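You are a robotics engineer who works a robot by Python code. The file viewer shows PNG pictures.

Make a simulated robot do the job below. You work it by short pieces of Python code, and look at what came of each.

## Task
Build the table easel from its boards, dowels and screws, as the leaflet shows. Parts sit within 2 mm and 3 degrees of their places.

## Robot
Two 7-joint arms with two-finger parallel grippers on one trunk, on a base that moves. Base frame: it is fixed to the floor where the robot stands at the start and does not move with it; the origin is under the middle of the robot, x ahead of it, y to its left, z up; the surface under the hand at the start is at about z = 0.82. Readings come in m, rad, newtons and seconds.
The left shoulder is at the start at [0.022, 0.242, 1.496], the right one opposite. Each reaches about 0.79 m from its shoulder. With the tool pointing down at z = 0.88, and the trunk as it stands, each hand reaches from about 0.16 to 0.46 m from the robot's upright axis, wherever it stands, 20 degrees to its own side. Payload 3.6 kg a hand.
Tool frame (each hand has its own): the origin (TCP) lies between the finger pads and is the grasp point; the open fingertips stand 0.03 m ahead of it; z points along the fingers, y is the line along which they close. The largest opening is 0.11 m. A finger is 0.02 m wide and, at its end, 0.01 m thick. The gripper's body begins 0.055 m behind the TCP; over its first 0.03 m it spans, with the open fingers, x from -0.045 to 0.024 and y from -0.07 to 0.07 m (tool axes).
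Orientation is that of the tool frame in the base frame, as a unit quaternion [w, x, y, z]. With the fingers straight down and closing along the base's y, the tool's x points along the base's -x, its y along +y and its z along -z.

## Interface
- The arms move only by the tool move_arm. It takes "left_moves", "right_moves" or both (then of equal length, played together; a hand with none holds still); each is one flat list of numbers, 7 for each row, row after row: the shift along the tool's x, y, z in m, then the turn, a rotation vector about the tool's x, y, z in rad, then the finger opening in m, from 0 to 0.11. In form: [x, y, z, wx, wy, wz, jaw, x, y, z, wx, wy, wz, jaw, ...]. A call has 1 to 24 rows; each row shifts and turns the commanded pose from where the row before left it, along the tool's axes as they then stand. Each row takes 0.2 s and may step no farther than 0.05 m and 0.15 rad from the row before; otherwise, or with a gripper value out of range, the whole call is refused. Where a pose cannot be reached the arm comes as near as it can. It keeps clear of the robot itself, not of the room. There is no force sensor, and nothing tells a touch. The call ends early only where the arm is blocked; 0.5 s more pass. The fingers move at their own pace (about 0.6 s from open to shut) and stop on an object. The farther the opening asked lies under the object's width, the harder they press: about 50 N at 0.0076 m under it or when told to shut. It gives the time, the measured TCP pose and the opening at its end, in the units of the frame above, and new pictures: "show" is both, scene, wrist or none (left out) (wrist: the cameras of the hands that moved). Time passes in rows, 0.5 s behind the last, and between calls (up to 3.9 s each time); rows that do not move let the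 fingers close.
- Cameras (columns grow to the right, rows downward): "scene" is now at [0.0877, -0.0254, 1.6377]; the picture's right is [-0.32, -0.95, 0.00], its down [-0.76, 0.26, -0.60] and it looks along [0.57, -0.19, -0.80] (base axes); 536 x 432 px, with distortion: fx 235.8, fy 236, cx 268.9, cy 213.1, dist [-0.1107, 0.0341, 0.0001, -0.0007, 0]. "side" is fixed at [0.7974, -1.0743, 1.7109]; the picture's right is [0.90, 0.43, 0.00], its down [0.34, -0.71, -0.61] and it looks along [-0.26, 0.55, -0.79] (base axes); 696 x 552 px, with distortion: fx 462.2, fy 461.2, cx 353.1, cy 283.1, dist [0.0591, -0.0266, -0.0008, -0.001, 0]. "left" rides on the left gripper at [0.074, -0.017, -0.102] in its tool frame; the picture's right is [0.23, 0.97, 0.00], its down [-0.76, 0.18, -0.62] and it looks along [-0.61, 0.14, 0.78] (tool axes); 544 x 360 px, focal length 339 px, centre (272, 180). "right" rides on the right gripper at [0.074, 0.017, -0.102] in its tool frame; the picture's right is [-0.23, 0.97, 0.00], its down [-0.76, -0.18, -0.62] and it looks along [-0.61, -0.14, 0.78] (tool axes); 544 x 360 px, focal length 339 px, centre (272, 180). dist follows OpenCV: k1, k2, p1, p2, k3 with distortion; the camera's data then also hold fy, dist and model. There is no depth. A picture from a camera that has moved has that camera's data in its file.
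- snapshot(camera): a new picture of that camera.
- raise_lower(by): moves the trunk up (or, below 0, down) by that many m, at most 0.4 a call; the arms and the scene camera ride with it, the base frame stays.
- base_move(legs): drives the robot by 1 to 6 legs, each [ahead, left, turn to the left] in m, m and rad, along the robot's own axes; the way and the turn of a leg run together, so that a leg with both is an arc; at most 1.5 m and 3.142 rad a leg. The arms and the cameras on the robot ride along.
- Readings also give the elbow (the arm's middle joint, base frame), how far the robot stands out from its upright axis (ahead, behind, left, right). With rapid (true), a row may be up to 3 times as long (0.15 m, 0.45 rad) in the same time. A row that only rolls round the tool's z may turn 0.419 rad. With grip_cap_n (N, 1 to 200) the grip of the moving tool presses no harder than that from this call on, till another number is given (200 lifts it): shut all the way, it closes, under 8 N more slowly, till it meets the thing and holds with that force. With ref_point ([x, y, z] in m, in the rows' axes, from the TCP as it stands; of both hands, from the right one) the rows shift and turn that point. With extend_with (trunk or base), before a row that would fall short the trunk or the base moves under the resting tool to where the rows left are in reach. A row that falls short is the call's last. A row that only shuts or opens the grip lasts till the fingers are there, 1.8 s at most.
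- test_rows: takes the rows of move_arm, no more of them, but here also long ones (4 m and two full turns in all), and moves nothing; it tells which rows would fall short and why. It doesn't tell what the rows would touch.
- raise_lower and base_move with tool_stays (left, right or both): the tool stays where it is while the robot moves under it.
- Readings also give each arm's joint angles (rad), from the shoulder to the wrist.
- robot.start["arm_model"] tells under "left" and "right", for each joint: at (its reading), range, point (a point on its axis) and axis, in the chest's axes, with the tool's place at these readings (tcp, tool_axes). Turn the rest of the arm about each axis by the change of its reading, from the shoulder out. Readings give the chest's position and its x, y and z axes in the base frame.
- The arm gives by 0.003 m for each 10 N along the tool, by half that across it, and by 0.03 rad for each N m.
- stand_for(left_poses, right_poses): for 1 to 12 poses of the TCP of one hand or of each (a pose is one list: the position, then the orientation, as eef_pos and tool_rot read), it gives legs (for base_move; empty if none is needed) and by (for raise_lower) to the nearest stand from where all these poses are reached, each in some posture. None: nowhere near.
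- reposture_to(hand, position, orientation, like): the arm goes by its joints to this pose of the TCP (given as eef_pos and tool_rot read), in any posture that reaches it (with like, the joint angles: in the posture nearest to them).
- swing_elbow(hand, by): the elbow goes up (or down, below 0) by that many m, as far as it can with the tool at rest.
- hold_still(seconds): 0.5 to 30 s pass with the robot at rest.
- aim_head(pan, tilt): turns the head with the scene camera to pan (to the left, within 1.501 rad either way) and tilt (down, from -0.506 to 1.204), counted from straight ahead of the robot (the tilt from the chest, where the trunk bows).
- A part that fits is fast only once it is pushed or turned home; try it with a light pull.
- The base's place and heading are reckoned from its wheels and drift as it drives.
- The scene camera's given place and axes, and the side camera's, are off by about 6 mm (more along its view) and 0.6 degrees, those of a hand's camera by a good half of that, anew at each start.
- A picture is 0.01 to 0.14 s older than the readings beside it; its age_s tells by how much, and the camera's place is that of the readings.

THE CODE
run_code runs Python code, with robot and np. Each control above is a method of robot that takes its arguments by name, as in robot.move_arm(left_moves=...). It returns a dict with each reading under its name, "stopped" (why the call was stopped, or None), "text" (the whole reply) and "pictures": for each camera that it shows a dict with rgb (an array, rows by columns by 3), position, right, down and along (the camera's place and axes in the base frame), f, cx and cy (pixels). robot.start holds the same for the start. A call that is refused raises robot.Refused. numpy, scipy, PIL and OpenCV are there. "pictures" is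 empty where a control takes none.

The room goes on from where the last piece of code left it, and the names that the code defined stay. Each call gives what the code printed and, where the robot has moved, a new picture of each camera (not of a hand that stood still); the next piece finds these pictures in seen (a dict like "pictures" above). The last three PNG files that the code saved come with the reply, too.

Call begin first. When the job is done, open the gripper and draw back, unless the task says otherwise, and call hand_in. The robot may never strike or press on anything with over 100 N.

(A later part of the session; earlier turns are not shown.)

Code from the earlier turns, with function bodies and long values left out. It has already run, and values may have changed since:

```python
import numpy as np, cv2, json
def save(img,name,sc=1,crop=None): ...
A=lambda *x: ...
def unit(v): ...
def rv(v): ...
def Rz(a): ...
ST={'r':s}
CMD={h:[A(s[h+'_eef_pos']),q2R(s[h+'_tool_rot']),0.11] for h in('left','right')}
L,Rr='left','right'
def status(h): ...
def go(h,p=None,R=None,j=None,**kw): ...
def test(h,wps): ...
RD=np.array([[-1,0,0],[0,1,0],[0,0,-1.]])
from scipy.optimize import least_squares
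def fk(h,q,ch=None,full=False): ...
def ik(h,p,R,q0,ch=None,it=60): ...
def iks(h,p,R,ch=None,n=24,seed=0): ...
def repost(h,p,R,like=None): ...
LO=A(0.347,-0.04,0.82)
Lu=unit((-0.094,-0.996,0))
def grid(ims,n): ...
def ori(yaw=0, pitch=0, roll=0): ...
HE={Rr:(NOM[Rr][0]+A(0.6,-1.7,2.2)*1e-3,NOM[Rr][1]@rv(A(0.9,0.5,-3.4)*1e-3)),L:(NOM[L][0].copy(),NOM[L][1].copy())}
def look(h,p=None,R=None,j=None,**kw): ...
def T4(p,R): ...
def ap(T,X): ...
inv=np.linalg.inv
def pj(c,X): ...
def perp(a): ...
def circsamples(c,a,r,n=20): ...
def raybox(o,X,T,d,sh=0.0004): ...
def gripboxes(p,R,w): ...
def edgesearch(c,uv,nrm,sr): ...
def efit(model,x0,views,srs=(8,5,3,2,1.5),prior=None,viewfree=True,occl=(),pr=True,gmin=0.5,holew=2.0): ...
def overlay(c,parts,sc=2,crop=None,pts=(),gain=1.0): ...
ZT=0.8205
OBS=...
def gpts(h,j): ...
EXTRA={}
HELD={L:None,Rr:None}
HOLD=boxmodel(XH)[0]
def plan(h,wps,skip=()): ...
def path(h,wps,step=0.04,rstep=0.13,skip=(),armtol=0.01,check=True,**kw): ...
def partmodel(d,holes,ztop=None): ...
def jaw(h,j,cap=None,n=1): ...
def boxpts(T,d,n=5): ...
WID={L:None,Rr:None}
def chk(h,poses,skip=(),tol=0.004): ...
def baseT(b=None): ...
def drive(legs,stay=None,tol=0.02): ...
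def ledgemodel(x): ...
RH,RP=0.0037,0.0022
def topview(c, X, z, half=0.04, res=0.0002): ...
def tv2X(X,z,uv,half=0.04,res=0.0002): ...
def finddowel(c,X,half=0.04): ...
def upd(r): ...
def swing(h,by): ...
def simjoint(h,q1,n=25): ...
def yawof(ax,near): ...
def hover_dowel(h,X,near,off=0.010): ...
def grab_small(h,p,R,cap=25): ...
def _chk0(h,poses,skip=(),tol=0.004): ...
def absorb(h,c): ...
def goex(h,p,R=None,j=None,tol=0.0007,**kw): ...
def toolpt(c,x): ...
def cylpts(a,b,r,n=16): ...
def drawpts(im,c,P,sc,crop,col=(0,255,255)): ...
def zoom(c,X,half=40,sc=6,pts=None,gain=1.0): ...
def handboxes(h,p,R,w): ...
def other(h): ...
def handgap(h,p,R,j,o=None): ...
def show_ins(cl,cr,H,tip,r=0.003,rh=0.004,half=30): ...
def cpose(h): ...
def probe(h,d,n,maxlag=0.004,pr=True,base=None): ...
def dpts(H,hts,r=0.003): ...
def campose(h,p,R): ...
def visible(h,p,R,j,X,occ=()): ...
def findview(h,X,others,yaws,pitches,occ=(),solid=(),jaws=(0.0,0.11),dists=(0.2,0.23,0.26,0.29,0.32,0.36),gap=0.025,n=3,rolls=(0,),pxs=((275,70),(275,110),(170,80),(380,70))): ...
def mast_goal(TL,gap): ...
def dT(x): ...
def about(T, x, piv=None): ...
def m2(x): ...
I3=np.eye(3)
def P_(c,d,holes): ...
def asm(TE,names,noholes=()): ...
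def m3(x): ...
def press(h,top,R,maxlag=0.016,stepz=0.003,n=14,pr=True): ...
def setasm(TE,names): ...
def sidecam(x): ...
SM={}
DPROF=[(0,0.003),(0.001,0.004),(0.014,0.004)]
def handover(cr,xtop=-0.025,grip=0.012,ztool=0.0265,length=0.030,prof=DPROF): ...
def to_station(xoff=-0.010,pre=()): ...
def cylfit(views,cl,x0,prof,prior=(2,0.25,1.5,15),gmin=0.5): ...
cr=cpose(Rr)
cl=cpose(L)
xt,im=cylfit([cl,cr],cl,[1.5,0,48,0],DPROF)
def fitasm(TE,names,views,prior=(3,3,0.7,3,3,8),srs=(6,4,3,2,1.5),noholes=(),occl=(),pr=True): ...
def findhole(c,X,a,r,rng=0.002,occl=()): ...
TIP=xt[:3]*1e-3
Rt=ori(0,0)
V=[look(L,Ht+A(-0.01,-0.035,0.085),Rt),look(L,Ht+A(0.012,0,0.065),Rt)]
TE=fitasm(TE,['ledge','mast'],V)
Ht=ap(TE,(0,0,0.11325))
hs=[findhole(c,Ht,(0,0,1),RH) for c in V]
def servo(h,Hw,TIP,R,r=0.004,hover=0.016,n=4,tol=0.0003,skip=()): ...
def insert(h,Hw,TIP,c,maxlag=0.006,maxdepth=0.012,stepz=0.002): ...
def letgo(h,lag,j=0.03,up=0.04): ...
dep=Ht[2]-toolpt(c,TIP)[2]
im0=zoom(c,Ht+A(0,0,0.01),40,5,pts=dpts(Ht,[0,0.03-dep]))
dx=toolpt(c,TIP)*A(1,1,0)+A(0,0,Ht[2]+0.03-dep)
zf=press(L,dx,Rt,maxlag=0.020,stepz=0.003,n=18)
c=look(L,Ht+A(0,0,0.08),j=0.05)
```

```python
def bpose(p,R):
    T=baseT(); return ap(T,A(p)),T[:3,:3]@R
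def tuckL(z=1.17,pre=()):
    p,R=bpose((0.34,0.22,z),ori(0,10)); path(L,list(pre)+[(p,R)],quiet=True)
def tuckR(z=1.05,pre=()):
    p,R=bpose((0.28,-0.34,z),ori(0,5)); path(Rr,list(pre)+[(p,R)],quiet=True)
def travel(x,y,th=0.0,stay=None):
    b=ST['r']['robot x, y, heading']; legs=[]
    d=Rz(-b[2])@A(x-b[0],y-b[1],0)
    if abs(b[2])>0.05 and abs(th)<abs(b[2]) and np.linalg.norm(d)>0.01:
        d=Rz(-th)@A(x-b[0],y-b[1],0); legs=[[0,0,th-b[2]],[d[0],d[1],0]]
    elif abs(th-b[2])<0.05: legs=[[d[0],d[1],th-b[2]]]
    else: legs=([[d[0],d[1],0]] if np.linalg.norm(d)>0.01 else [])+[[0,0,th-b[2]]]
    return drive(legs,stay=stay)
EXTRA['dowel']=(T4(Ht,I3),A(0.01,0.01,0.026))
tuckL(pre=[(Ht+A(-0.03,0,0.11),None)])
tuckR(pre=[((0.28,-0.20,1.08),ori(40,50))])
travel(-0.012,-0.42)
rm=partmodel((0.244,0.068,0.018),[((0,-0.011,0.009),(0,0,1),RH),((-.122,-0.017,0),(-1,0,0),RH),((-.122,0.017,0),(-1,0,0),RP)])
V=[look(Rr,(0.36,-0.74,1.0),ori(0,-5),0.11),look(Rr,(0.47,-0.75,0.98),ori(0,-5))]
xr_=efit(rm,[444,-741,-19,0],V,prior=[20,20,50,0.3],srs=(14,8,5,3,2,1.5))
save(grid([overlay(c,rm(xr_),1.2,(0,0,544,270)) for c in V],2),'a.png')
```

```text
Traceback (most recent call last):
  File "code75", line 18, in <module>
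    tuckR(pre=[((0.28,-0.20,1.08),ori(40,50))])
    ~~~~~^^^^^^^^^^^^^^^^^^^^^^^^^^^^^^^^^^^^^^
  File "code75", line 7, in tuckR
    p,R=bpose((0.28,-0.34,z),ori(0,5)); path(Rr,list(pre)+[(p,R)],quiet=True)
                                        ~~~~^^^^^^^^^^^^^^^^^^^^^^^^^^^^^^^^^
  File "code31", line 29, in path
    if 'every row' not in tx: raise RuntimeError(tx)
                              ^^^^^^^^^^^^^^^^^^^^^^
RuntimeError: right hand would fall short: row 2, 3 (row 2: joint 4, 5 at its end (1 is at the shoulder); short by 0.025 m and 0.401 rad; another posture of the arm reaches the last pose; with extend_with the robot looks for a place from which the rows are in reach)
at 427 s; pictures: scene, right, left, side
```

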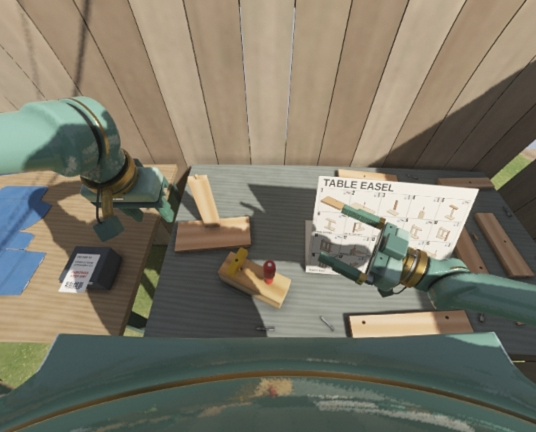

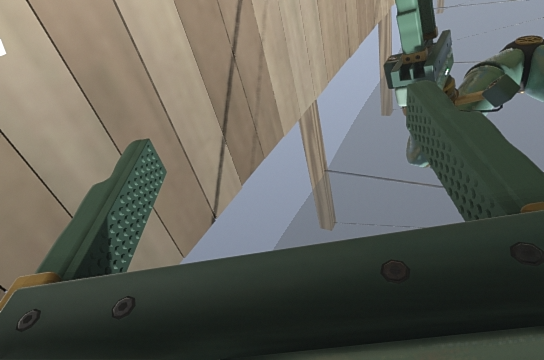

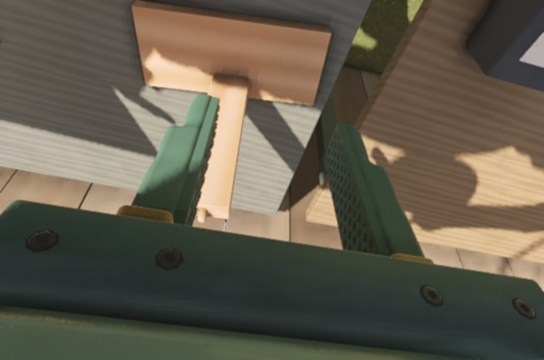

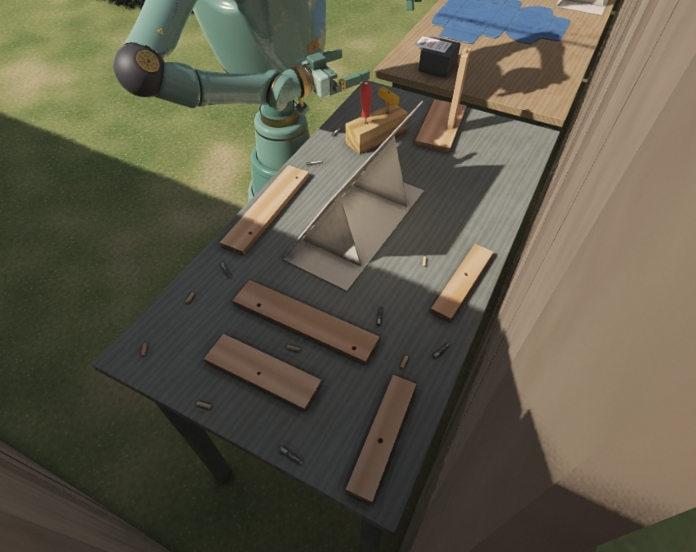

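```python
status(Rr); status(L); print(ST['r']['right_elbow'])
pT,RT=bpose((0.28,-0.34,1.05),ori(0,5))
for pre in ([],[((0.30,-0.12,1.08),ori(60,40))],[((0.33,-0.12,1.08),ori(60,30)),((0.30,-0.22,1.02),ori(50,0))],[((0.34,-0.15,1.12),ori(30,60))]):
    print(test(Rr,pre+[(pT,RT)]))
for m,q in iks(Rr,CMD[Rr][0],CMD[Rr][1],n=16): print(round(m,2),q.round(2),fk(Rr,q,full=True)[2][3])
```

```text
right t 427.4 p [ 0.303  -0.0683  1.1311] err mm [ 1.25   -2.0491  1.1   ] rot deg [-0.27  0.31 -0.16] w 0.1098 q [ 0.33  1.27 -1.14  2.31  0.85  0.4  -0.29]
left t 427.4 p [0.3349 0.2956 1.17  ] err mm [1.1261 0.164  0.    ] rot deg [ 0.21 -0.1  -0.1 ] w 0.05 q [ 1.66  1.04 -1.62  2.39  1.98 -1.83  1.92]
[0.0701, -0.4633, 1.2473]
right hand would fall short: row 1, 2 (row 1: joint 4 at its end (1 is at the shoulder); short by 0.029 m and 0.244 rad; another posture of the arm reaches the last pose; with extend_with the robot looks for a place from which the rows are in reach)
every row is in reach
every row is in reach
right hand would fall short: row 1, 2, 3 (row 1: joint 4 at its end (1 is at the shoulder); short by 0.018 m and 0.157 rad; another posture of the arm reaches the last pose; with extend_with the robot looks for a place from which the rows are in reach)
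0.2 [-0.39  0.74 -0.16  2.32  2.12 -0.54 -1.26] [-0.0429 -0.3773  1.1315]
0.19 [ 0.08  1.22 -0.86  2.32  0.62  0.31 -0.05] [ 0.0525 -0.4551  1.2284]
0.19 [-0.38  0.09  0.19  2.32 -1.95  1.37  1.56] [-0.0727 -0.2023  1.0603]
0.19 [-0.37  0.04  0.22  2.32 -1.99  1.43  1.54] [-0.0707 -0.1895  1.0585]
0.19 [-0.42  0.51 -0.02  2.32 -1.58  0.82  1.67] [-0.0663 -0.3213  1.0977]
0.19 [-0.39  0.76 -0.18  2.32 -1.27  0.52  1.6 ] [-0.0404 -0.3814  1.1346]
0.19 [-0.33  0.93 -0.31  2.32 -0.9   0.35  1.37] [-0.0153 -0.4136  1.1634]
0.06 [-0.24 -0.34  0.46  2.32 -2.4   2.01  1.24] [-0.0285 -0.0768  1.0614]
0.03 [-0.22 -0.37  0.48  2.32  2.09 -2.06 -0.54] [-0.0243 -0.0698  1.0629]
0.02 [-0.12  1.14 -0.62  2.32 -2.84 -0.25 -2.61] [ 0.029  -0.4458  1.2072]
at 427 s; pictures: scene, side
```

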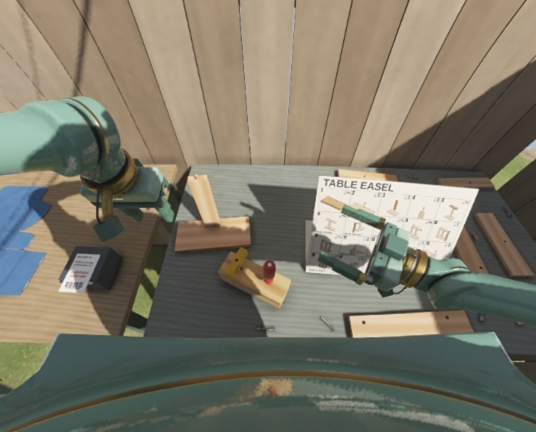

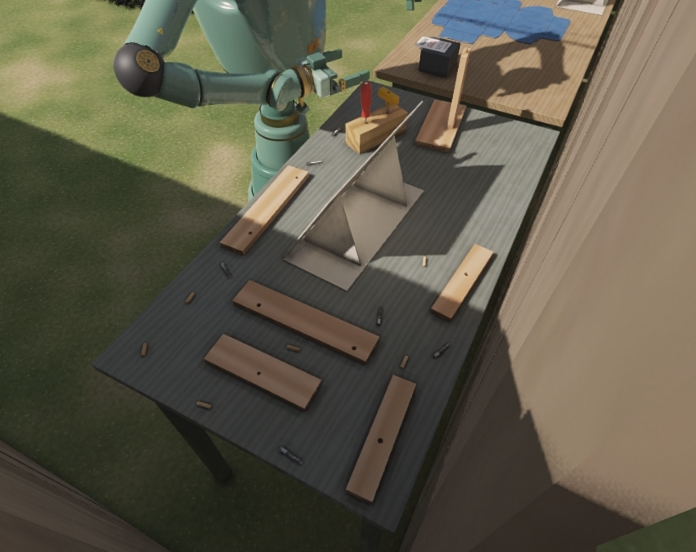

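```python
def jgo(h,p,R,like,tol=0.03,dry=False):
    q,ok=ik(h,A(p),R,like,it=100); w,lo,hi=simjoint(h,q)
    q0=A(ST['r'][h+'_joint angles']); g=min(handgap(h,*fk(h,q0+(q-q0)*t),CMD[h][2]) for t in np.linspace(0,1,12))
    if dry or not ok or min(list(w.values())+[1])<tol or g<0.02:
        print(ok,q.round(2),w,lo,hi,'gap',g)
        if dry: return q
        raise RuntimeError('jgo clearance')
    return repost(h,p,R,like=q)
QTR=[0.2,0.9,-0.7,2.1,1.4,-1.9,1.3]
def tuckR(z=1.02,pre=(),joint=False):
    p,R=bpose((0.32,-0.36,z),ori(0,5))
    if joint:
        if pre: path(Rr,list(pre),quiet=True)
        jgo(Rr,p,R,QTR)
    else: path(Rr,list(pre)+[(p,R)],quiet=True)
tuckR(joint=True)
travel(-0.012,-0.42)
rm=partmodel((0.244,0.068,0.018),[((0,-0.011,0.009),(0,0,1),RH),((-.122,-0.017,0),(-1,0,0),RH),((-.122,0.017,0),(-1,0,0),RP)])
V=[look(Rr,(0.36,-0.74,1.0),ori(0,-5),0.11),look(Rr,(0.47,-0.75,0.98),ori(0,-5))]
xr_=efit(rm,[444,-741,-19,0],V,prior=[20,20,50,0.3],srs=(14,8,5,3,2,1.5))
save(grid([overlay(c,rm(xr_),1.2,(0,0,544,270)) for c in V],2),'a.png')
```

```text
True [ 0.16  1.21 -0.46  2.18  1.57 -1.76  1.27] {'table': 0.144, 'leaflet': 0.035, 'stand': 0.013, 'red': 0.101} [ 0.3038 -0.2847  1.0104] [ 0.3348 -0.0674  1.1291] gap 0.24491518010239668
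Traceback (most recent call last):
  File "code77", line 17, in <module>
    tuckR(joint=True)
    ~~~~~^^^^^^^^^^^^
  File "code77", line 15, in tuckR
    jgo(Rr,p,R,QTR)
    ~~~^^^^^^^^^^^^
  File "code77", line 8, in jgo
    raise RuntimeError('jgo clearance')
RuntimeError: jgo clearance
at 427 s; pictures: none, as the robot has not moved
```

```python
OBS['stand']=(T4(LO+Lu*0.21+A(0.155,-0.014,0.085),np.array([Lu,np.cross([0,0,1],Lu),[0,0,1]]).T),A(0.27,0.08,0.17))
jgo(Rr,(0.33,-0.24,1.10),ori(20,15),QTR,tol=0.04)
tuckR()
travel(-0.012,-0.42)
rm=partmodel((0.244,0.068,0.018),[((0,-0.011,0.009),(0,0,1),RH),((-.122,-0.017,0),(-1,0,0),RH),((-.122,0.017,0),(-1,0,0),RP)])
V=[look(Rr,(0.36,-0.74,1.0),ori(0,-5),0.11),look(Rr,(0.47,-0.75,0.98),ori(0,-5))]
xr_=efit(rm,[444,-741,-19,0],V,prior=[20,20,50,0.3],srs=(14,8,5,3,2,1.5))
save(grid([overlay(c,rm(xr_),1.2,(0,0,544,270)) for c in V],2),'a.png')
```

```text
right t 430.2 p [ 0.3288 -0.2417  1.099 ] err mm [-1.2 -1.7 -1. ] rot deg [ 0.19 -0.01 -0.24] w 0.1098 q [ 0.32  1.27 -0.45  2.37  1.66 -1.74  1.08]
base [-0.0181, -0.4206, 0.008] L [0.3253, -0.1952, 1.1702] R [0.3083, -0.7759, 1.0191]
fit n 243 med px 0.09 in 0.95 x [ 448.74 -733.47   -3.4     0.03] sd [0.38 0.33 1.91 0.27]
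at 439 s; pictures: scene, right, left, side, a.png
```

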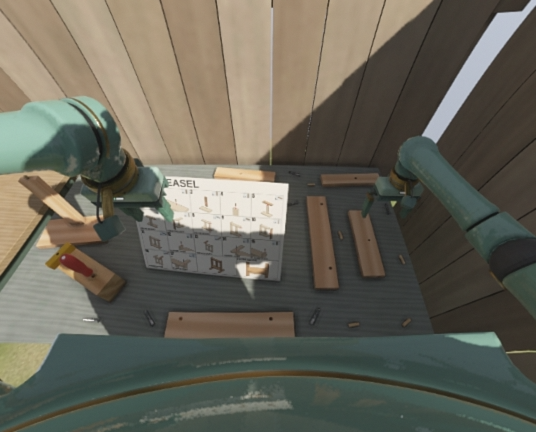

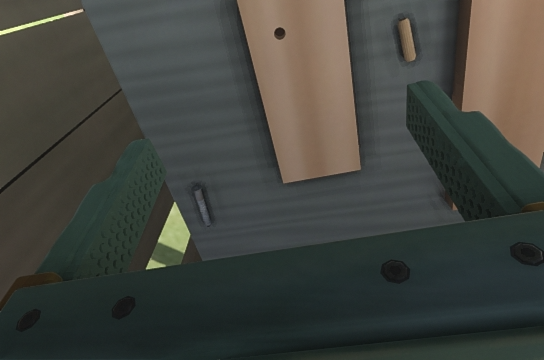

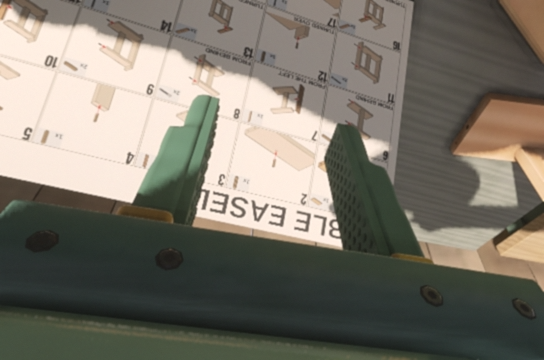

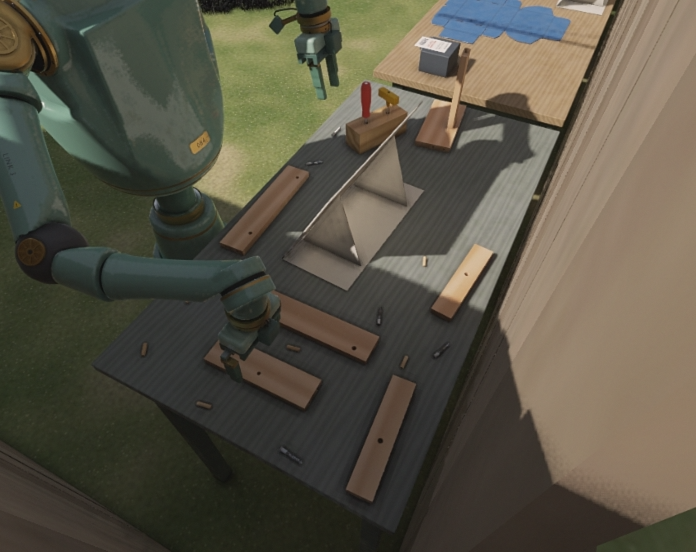

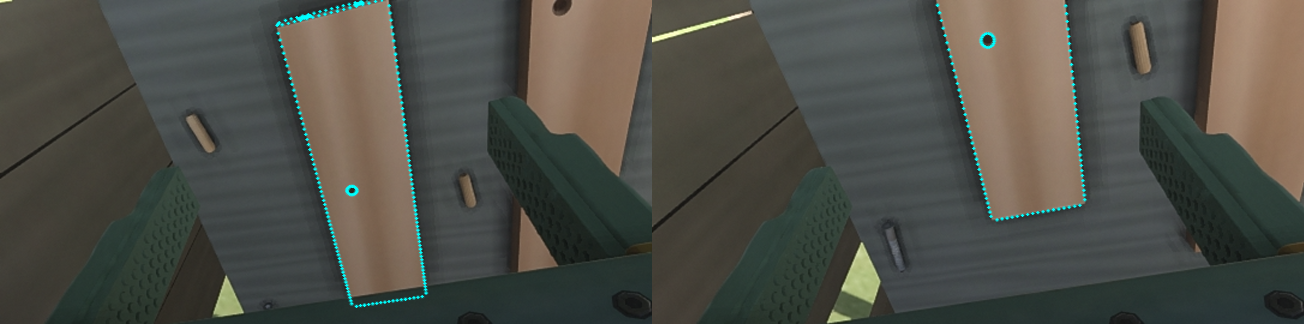

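```python
def grab_board(h,T,d,along=0.0,near=0,open_=None,z=0.031,pre=0.045):
    y=yawof(T[:3,0],near); R=ori(y,0); p=ap(T,(along,0,0)); p[2]=ZT+z
    goex(h,p+A(0,0,pre),R,open_ or d[1]+0.018); look(h,CMD[h][0]-A(0,0,pre),step=0.012)
    w=jaw(h,0.0,cap=200); WID[h]=w; c=look(h)
    G=inv(T4(c['P'],c['R']))@T; print('width',w,'in hand',G[:3,3]*1e3)
    sx=np.sign(G[0,0]); G[:3,:3]=np.diag([sx,-sx,-1.]); G[1,3]=0
    HELD[h]=boxpts(G,A(d)); return G
Tr=rm(xr_)[0][0]; Tr[2,3]=ZT+0.009
GR=grab_board(Rr,Tr,(0.244,0.068,0.018),along=-0.035)
c=look(Rr,CMD[Rr][0]+A(0,0,0.08),step=0.02)
def inhand(c,G,d,holes,prior=(2,0.3,1,3,15,3),views=None,srs=(4,3,2,1.5),occl=()):
    T=T4(c['P'],c['R']); m=lambda x:[(T@about(G,x),d,holes)]
    x=efit(m,np.zeros(6),views or [c],prior=prior,srs=srs,occl=occl); return about(G,x)
GR=inhand(c,GR,A(0.244,0.068,0.018),rm(xr_)[0][2]); print(GR)
save(overlay(c,[(T4(c['P'],c['R'])@GR,A(0.244,0.068,0.018),rm(xr_)[0][2])],1.2),'a.png')
p,R=bpose((0.30,-0.36,1.06),ori(0,0)); go(Rr,p,R)
```

```text
width 0.0676 in hand [-35.7096  -0.6179  22.3055]
fit n 56 med px 0.1 in 0.96 x [-0.82 -0.4  -0.02 -0.13 -4.83 -1.55] sd [0.49 0.14 0.52 2.98 7.39 2.13]
[[-1.      0.0016  0.0048 -0.0365]
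 [ 0.0016  1.     -0.0001 -0.0004]
 [-0.0048 -0.0001 -1.      0.0223]
 [ 0.      0.      0.      1.    ]]
right t 447.8 p [ 0.283  -0.7779  1.0612] err mm [-1.7704  0.0885  1.2   ] rot deg [0.23 0.   0.23] w 0.0676 q [ 0.28  1.37 -0.52  2.26  1.8  -1.79  1.34]
at 448 s; pictures: scene, right, side, a.png
```

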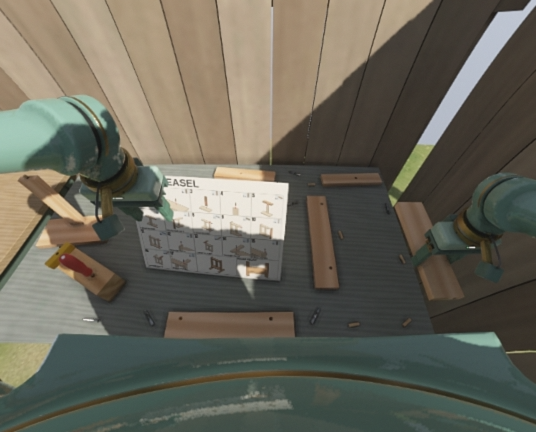

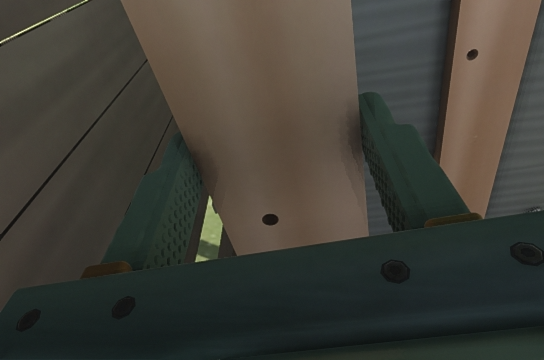

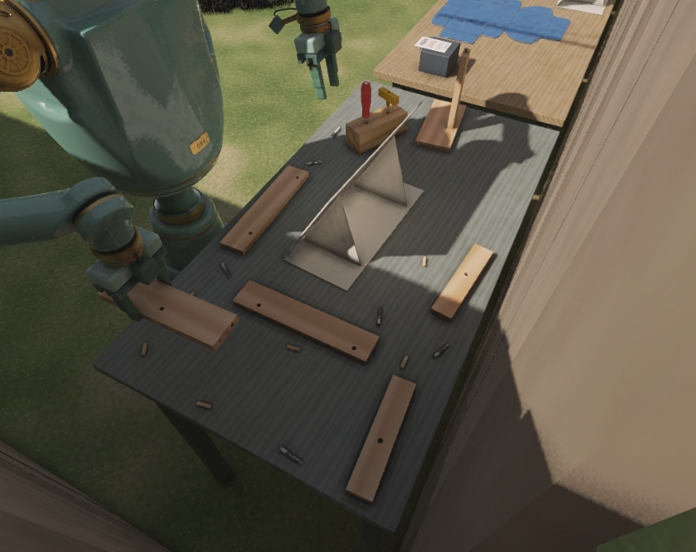

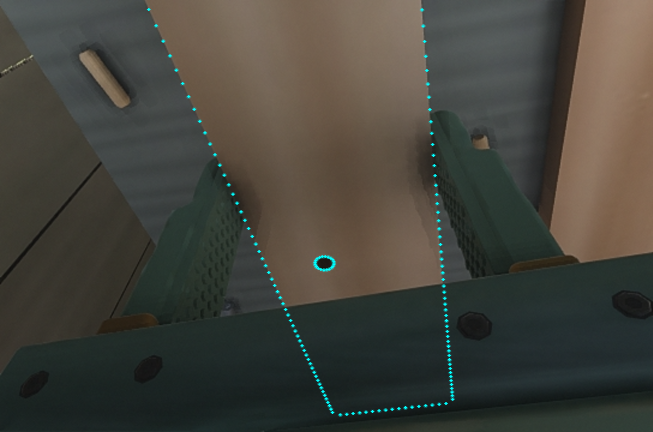

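```python
HE[Rr]=(HE[Rr][0]+A(0,0.0004,0),HE[Rr][1]); GR[1,3]=0
Rx=lambda a: rv([np.radians(a),0,0])
C,RRh=bpose((0.36,0.0,1.21),Rx(90)@RD); _,RLh=bpose((0,0,0),Rx(-90)@RD)
pR=C-RRh@GR[:3,3]; pL=C-RLh@A(0,0,0.022)
wl=[(bpose((0.36,0.22,1.20),RD)[0],baseT()[:3,:3]@Rx(-45)@RD,0.09),(pL-RLh[:,2]*0.06,RLh,0.09)]
wr=[(bpose((0.32,-0.25,1.17),RD)[0],baseT()[:3,:3]@Rx(40)@RD),(pR,RRh)]
plan(L,wl); plan(Rr,wr)
path(L,wl); path(Rr,wr)
cr=look(Rr); cl=look(L)
RAILD=A(0.244,0.068,0.018); RAILH=rm(xr_)[0][2]
Tw=T4(cr['P'],cr['R'])@GR
save(grid([overlay(c,[(Tw,RAILD,RAILH)],1.2) for c in(cl,cr)],2),'a.png')
```

```text
hand {} arm {} q [ 0.76  1.   -1.04  2.07  2.84 -0.72  0.2 ] True | every row is in reach
hand {} arm {} q [ 0.27  0.52 -0.48  2.2   2.08 -1.07  0.94] True | every row is in reach
left t 451.6 p [ 0.34   -0.3351  1.2098] err mm [-1.2325  0.4227 -0.2   ] rot deg [-0.   -0.    0.35] w 0.09 q [ 0.73  1.   -1.01  2.08  2.81 -0.72  0.21]
right t 454.7 p [ 0.3024 -0.4416  1.211 ] err mm [-3.1379 -1.5033  1.    ] rot deg [ 0.16  0.16 -0.13] w 0.0676 q [ 0.27  0.53 -0.48  2.2   2.08 -1.05  0.94]
at 456 s; pictures: scene, right, left, side, a.png
```

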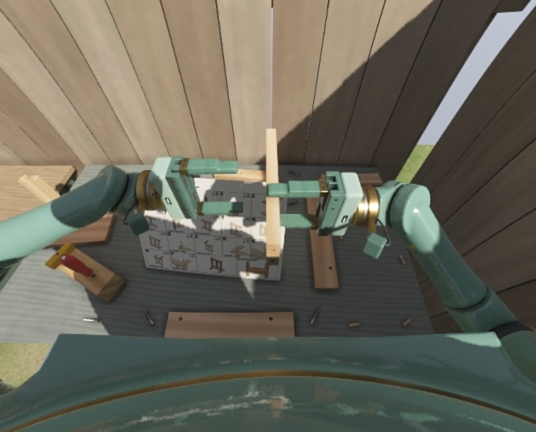

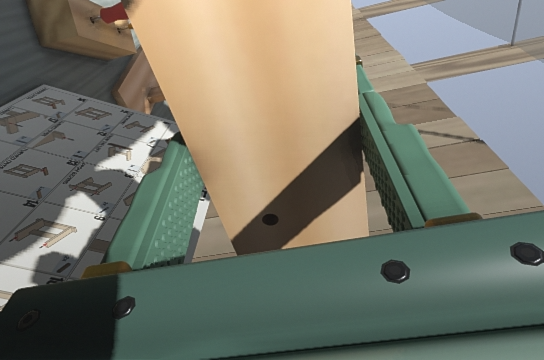

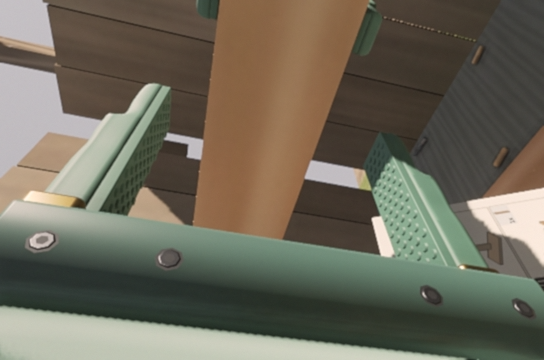

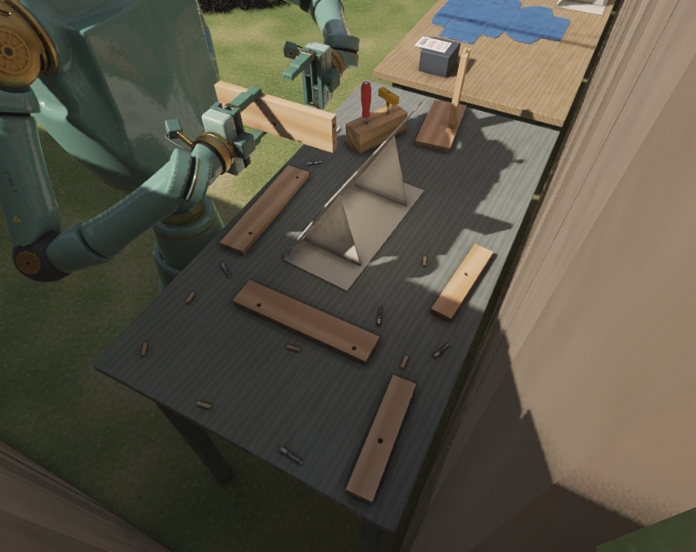

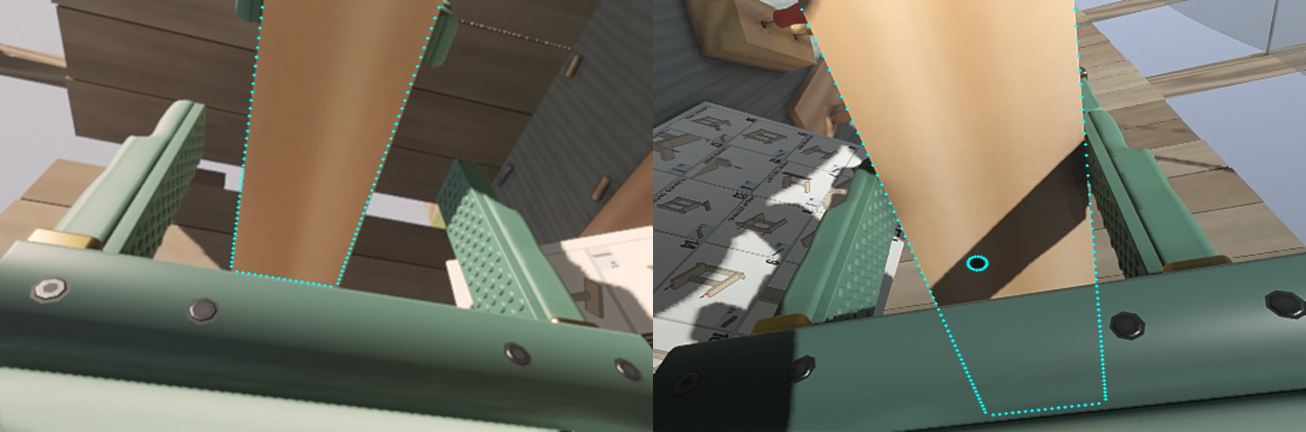

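```python
GLn=T4((0,0,0.020),np.diag([-1,-1,1.]))   # rail (as it lay) in the left tool
Tt=Tw@inv(GLn); print(Tt[:3,:3]-RLh)
cl=goex(L,Tt[:3,3]-Tt[:3,2]*0.03,Tt[:3,:3],step=0.02)
cl=goex(L,Tt[:3,3],Tt[:3,:3],step=0.015)
w=jaw(L,0.0,cap=200); WID[L]=w; print(w)
cl=look(L); cr=look(Rr); G1=inv(T4(cl['P'],cl['R']))@T4(cr['P'],cr['R'])@GR; print(G1)
jaw(Rr,0.10); WID[Rr]=None; HELD[Rr]=None; HELD[L]=boxpts(GLn,RAILD)
cr=look(Rr,CMD[Rr][0]-RRh[:,2]*0.05+RRh[:,0]*(-0.04),j=0.11,step=0.02); cl=look(L)
G2=G1.copy(); G2[1,3]=0
GL=inhand(cl,G2,RAILD,RAILH,prior=(1.5,0.3,1,3,10,3),views=[cl,cr],occl=gripboxes(cl['P'],cl['R'],0.068)); print(GL,efit.y.round(1))
save(grid([overlay(c,[(T4(cl['P'],cl['R'])@GL,RAILD,RAILH)],1.2,(0,0,544,280)) for c in(cl,cr)],2),'a.png')
```

```text
[[-0.      0.0016 -0.0018]
 [ 0.0018  0.0002 -0.    ]
 [-0.0016  0.     -0.0002]]
0.0675
[[-1.      0.002  -0.0009 -0.0036]
 [-0.002  -1.      0.0002 -0.0001]
 [-0.0009  0.0002  1.      0.0203]
 [ 0.      0.      0.      1.    ]]
fit n 110 med px 0.14 in 0.92 x [ 1.33  0.08 -1.31 -0.1   0.28 -0.18] sd [0.46 0.21 0.44 2.98 6.72 2.09]
[[-1.      0.0018 -0.0006 -0.0023]
 [-0.0018 -1.      0.0003  0.0001]
 [-0.0006  0.0003  1.      0.019 ]
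 [ 0.      0.      0.      1.    ]] [ 0.  -0.2  0.2 -0.1  0.1  0.   0.1 -0.1 -0.1 -0.1 -0.1 -0.1]
at 465 s; pictures: scene, right, left, side, a.png
```

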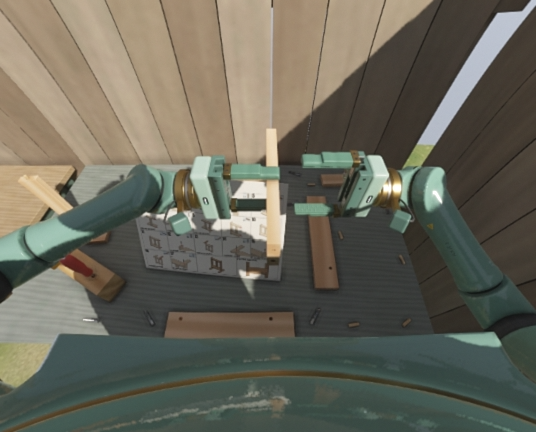

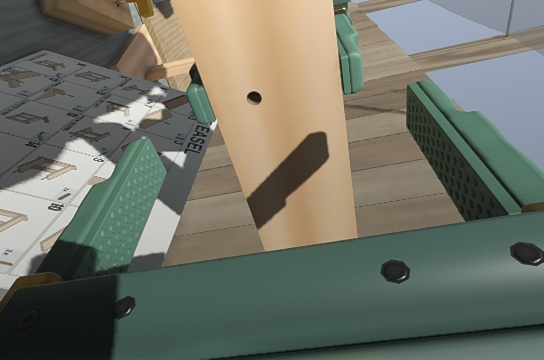

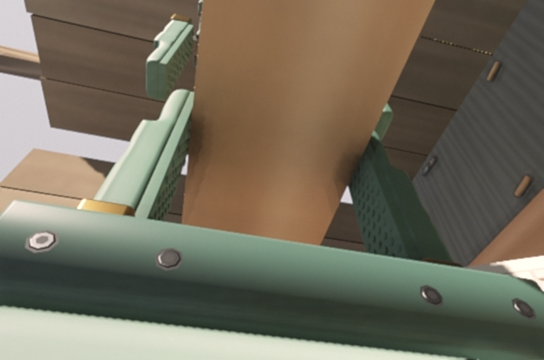

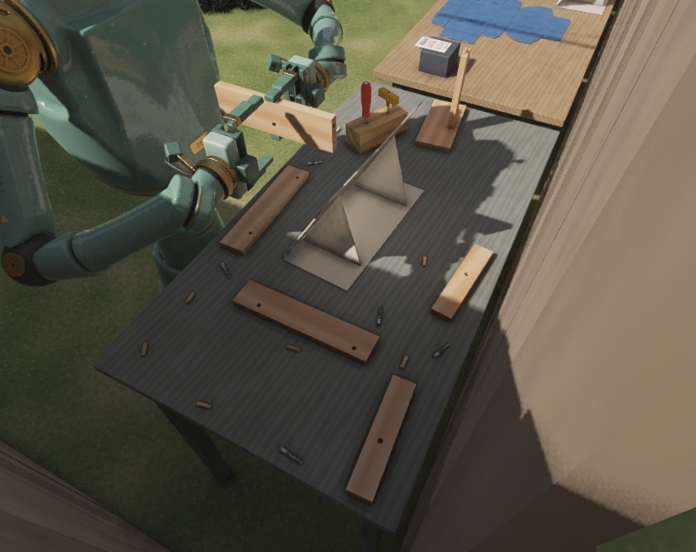

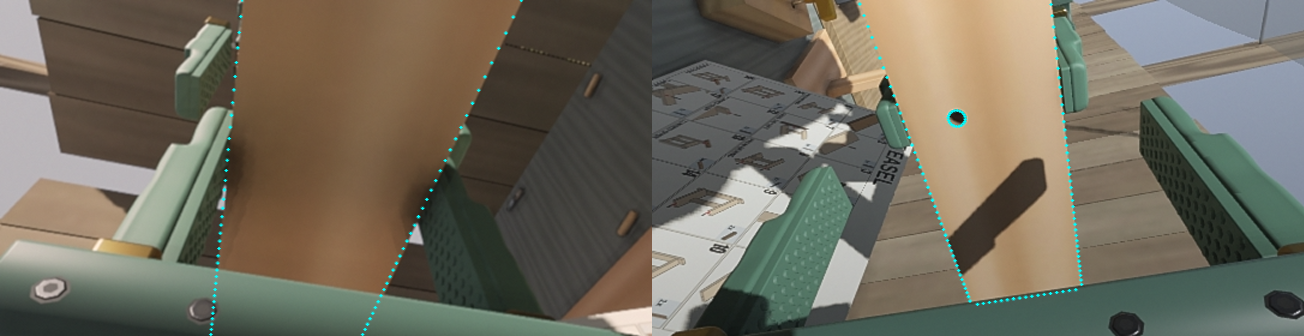

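```python
Tl=T4(cl['P'],cl['R'])
def tipring(sy): return ap(Tl,np.array([(x,sy*y,0.0296) for x in np.linspace(-.01,.01,9) for y in(0.0338,0.0438)]))
hw_=ap(Tl@GL,RAILH[0][0])
save(np.hstack([zoom(cr,tipring(s_).mean(0),36,6,pts=tipring(s_),gain=1.3) for s_ in(-1,1)]+[zoom(cr,hw_,36,6,pts=circsamples(hw_,cl['R'][:,2],0.004)[0])]),'a.png')
path(Rr,[(CMD[Rr][0]-RRh[:,2]*0.06,None),(bpose((0.34,-0.28,1.14),RD)[0],baseT()[:3,:3]@Rx(40)@RD)],quiet=True)
tuckR()
B=baseT()[:3,:3]
wl=[(bpose((0.37,0.12,1.21),RD)[0],B@Rx(-50)@RD),(bpose((0.38,0.20,1.19),RD)[0],B@ori(-30,0)),(bpose((0.38,0.20,1.19),RD)[0],B@ori(-84,0))]
plan(L,wl); path(L,wl)
```

```text
hand {} arm {} q [ 1.59  0.87 -1.47  2.11  2.28 -2.03  0.45] True | every row is in reach
left t 474.9 p [ 0.3592 -0.2171  1.1914] err mm [-1.0879  0.2664  1.4   ] rot deg [ 0.01 -0.16  0.19] w 0.0675 q [ 1.58  0.87 -1.45  2.11  2.28 -2.04  0.46]
at 475 s; pictures: scene, right, left, side, a.png
```

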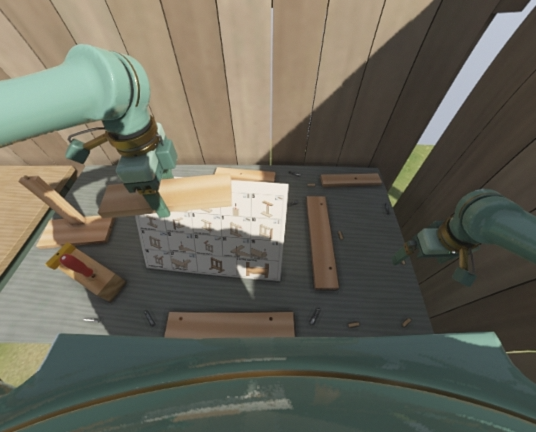

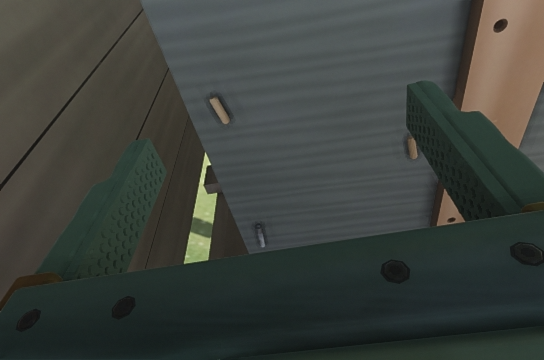

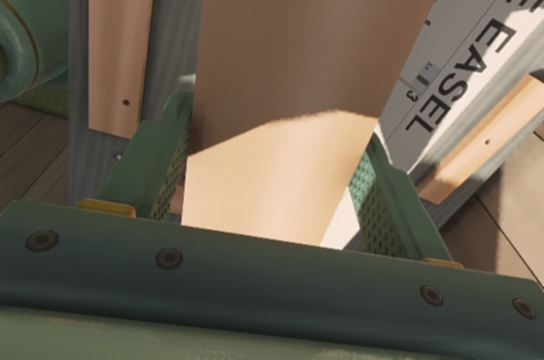

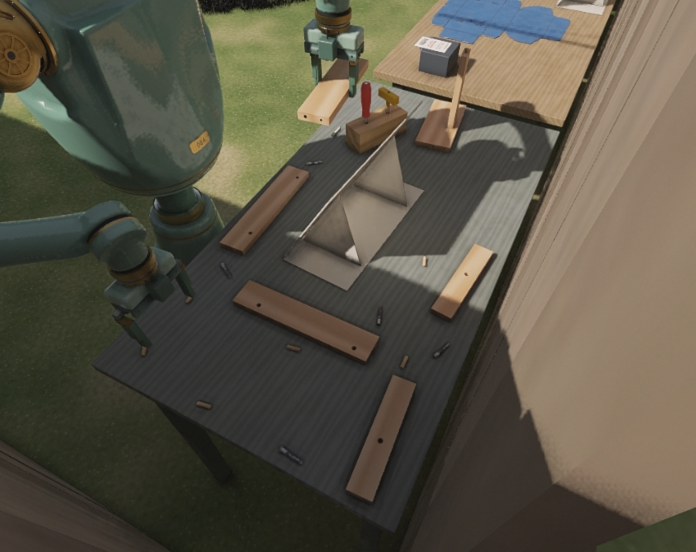

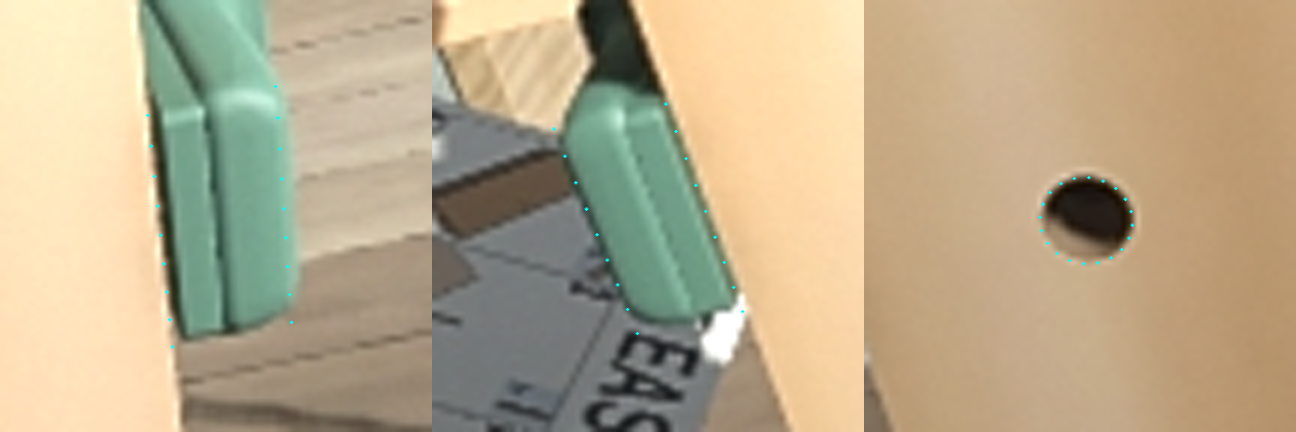

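```python
p,R=hover_dowel(Rr,SM['d5']+A(0.003,0.01,0),10)
grab_small(Rr,p,R)
tuckR(pre=[(CMD[Rr][0]+A(0,0.02,0.08),None)])
HOME=(-0.005,0.073,0.0)
travel(*HOME)
```

```text
dowel [ 0.386  -0.8444  0.8245] dir deg -170.1 len,wid mm [30.8  8.9]
dowel [ 0.3853 -0.8441  0.8245] dir deg -170.3 len,wid mm [31.3  8.7]
right t 479.7 p [ 0.3766 -0.8475  0.8502] err mm [-1.8158  0.3498  0.337 ] rot deg [0.23 0.02 0.21] w 0.0284 q [ 0.34  0.81 -0.58  1.3   1.32 -1.5   0.44]
width 0.0059 0.0059
base [-0.0023, 0.0659, 0.007] L [0.3739, 0.2691, 1.1906] R [0.317, -0.2917, 1.0216]
at 487 s; pictures: scene, right, left, side, a.png
```

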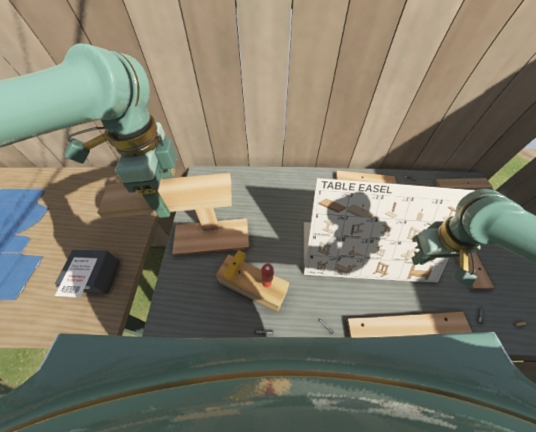

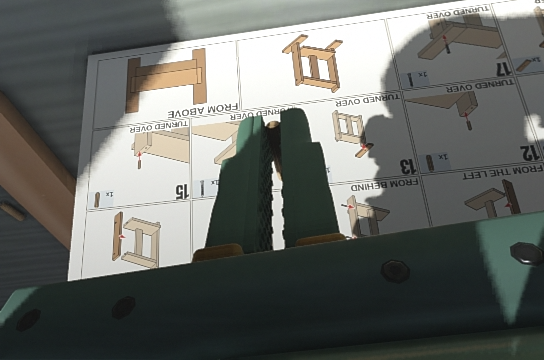

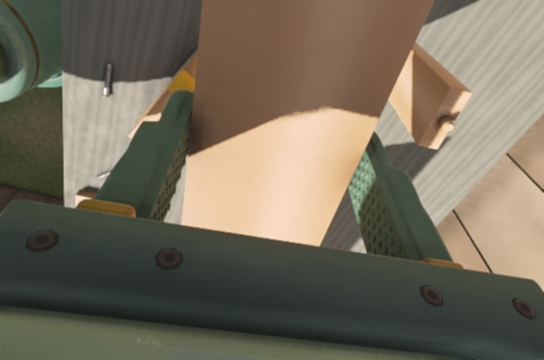

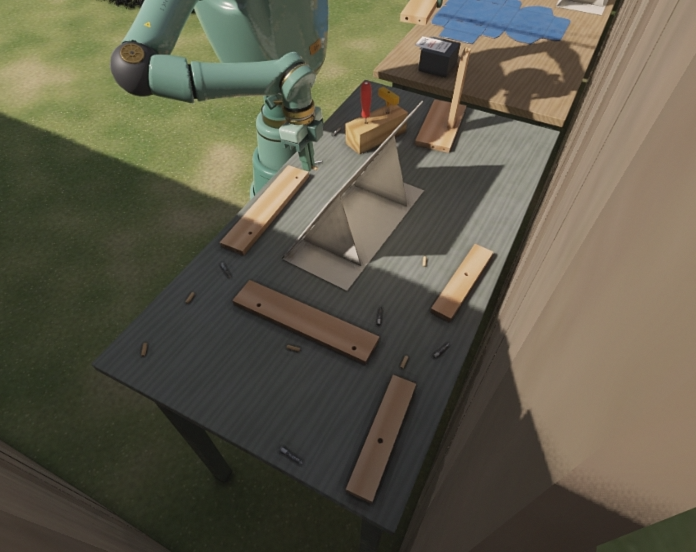

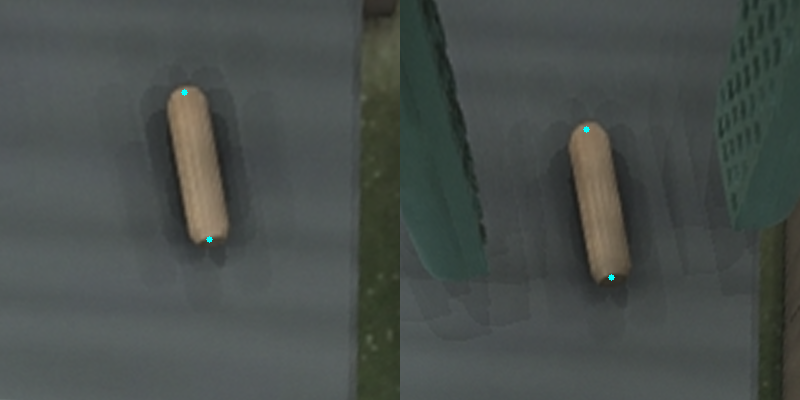

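```python
WD=np.eye(4)   # first survey frame -> present odometry frame
def shiftworld(D):
    global WD,TE
    WD=D@WD
    for k,(T,d) in OBS.items(): OBS[k]=(D@T,d)
    for k,(T,d) in EXTRA.items(): EXTRA[k]=(D@T,d)
    TE=D@TE
def planar(x,piv): return about(np.eye(4),[x[0],x[1],0,0,0,x[2]],A(piv))
def heldocc(views):
    return [b for c in views[:1] for b in []]
def reloc(views,names,holder=True,srs=(20,14,8,5,3,2,1.5),occl=()):
    m=lambda x:[(planar(x,(0.45,0.2,0))@T,d,[]) for T,d,hs in asm(TE,names)+([(WD@HOLD[0],A(HOLD[1]),[])] if holder else [])]
    x=efit(m,np.zeros(3),views,prior=[30,30,40],srs=srs,occl=occl); shiftworld(planar(x,(0.45,0.2,0)))
def heldbox(c,G,d): return (T4(c['P'],c['R'])@G,A(d)+0.004)
path(Rr,[((0.32,-0.14,1.10),ori(30,10))],quiet=True)
c1=look(Rr,(0.40,0.02,1.12),ori(50,15))
reloc([c1],['ledge','mast'],occl=[OBS['red'],OBS['key']])
c2=look(L,(0.42,0.30,1.17),ori(-84,0))
save(grid([overlay(c,asm(TE,['ledge','mast'])+[(WD@HOLD[0],A(HOLD[1]),[])],1.2,(0,0,544,280)) for c in(c1,c2)],2),'a.png')
```

```text
fit n 337 med px 0.25 in 0.88 x [-6.93  0.51 11.46] sd [0.23 0.31 2.76]
at 492 s; pictures: scene, right, left, side, a.png
```

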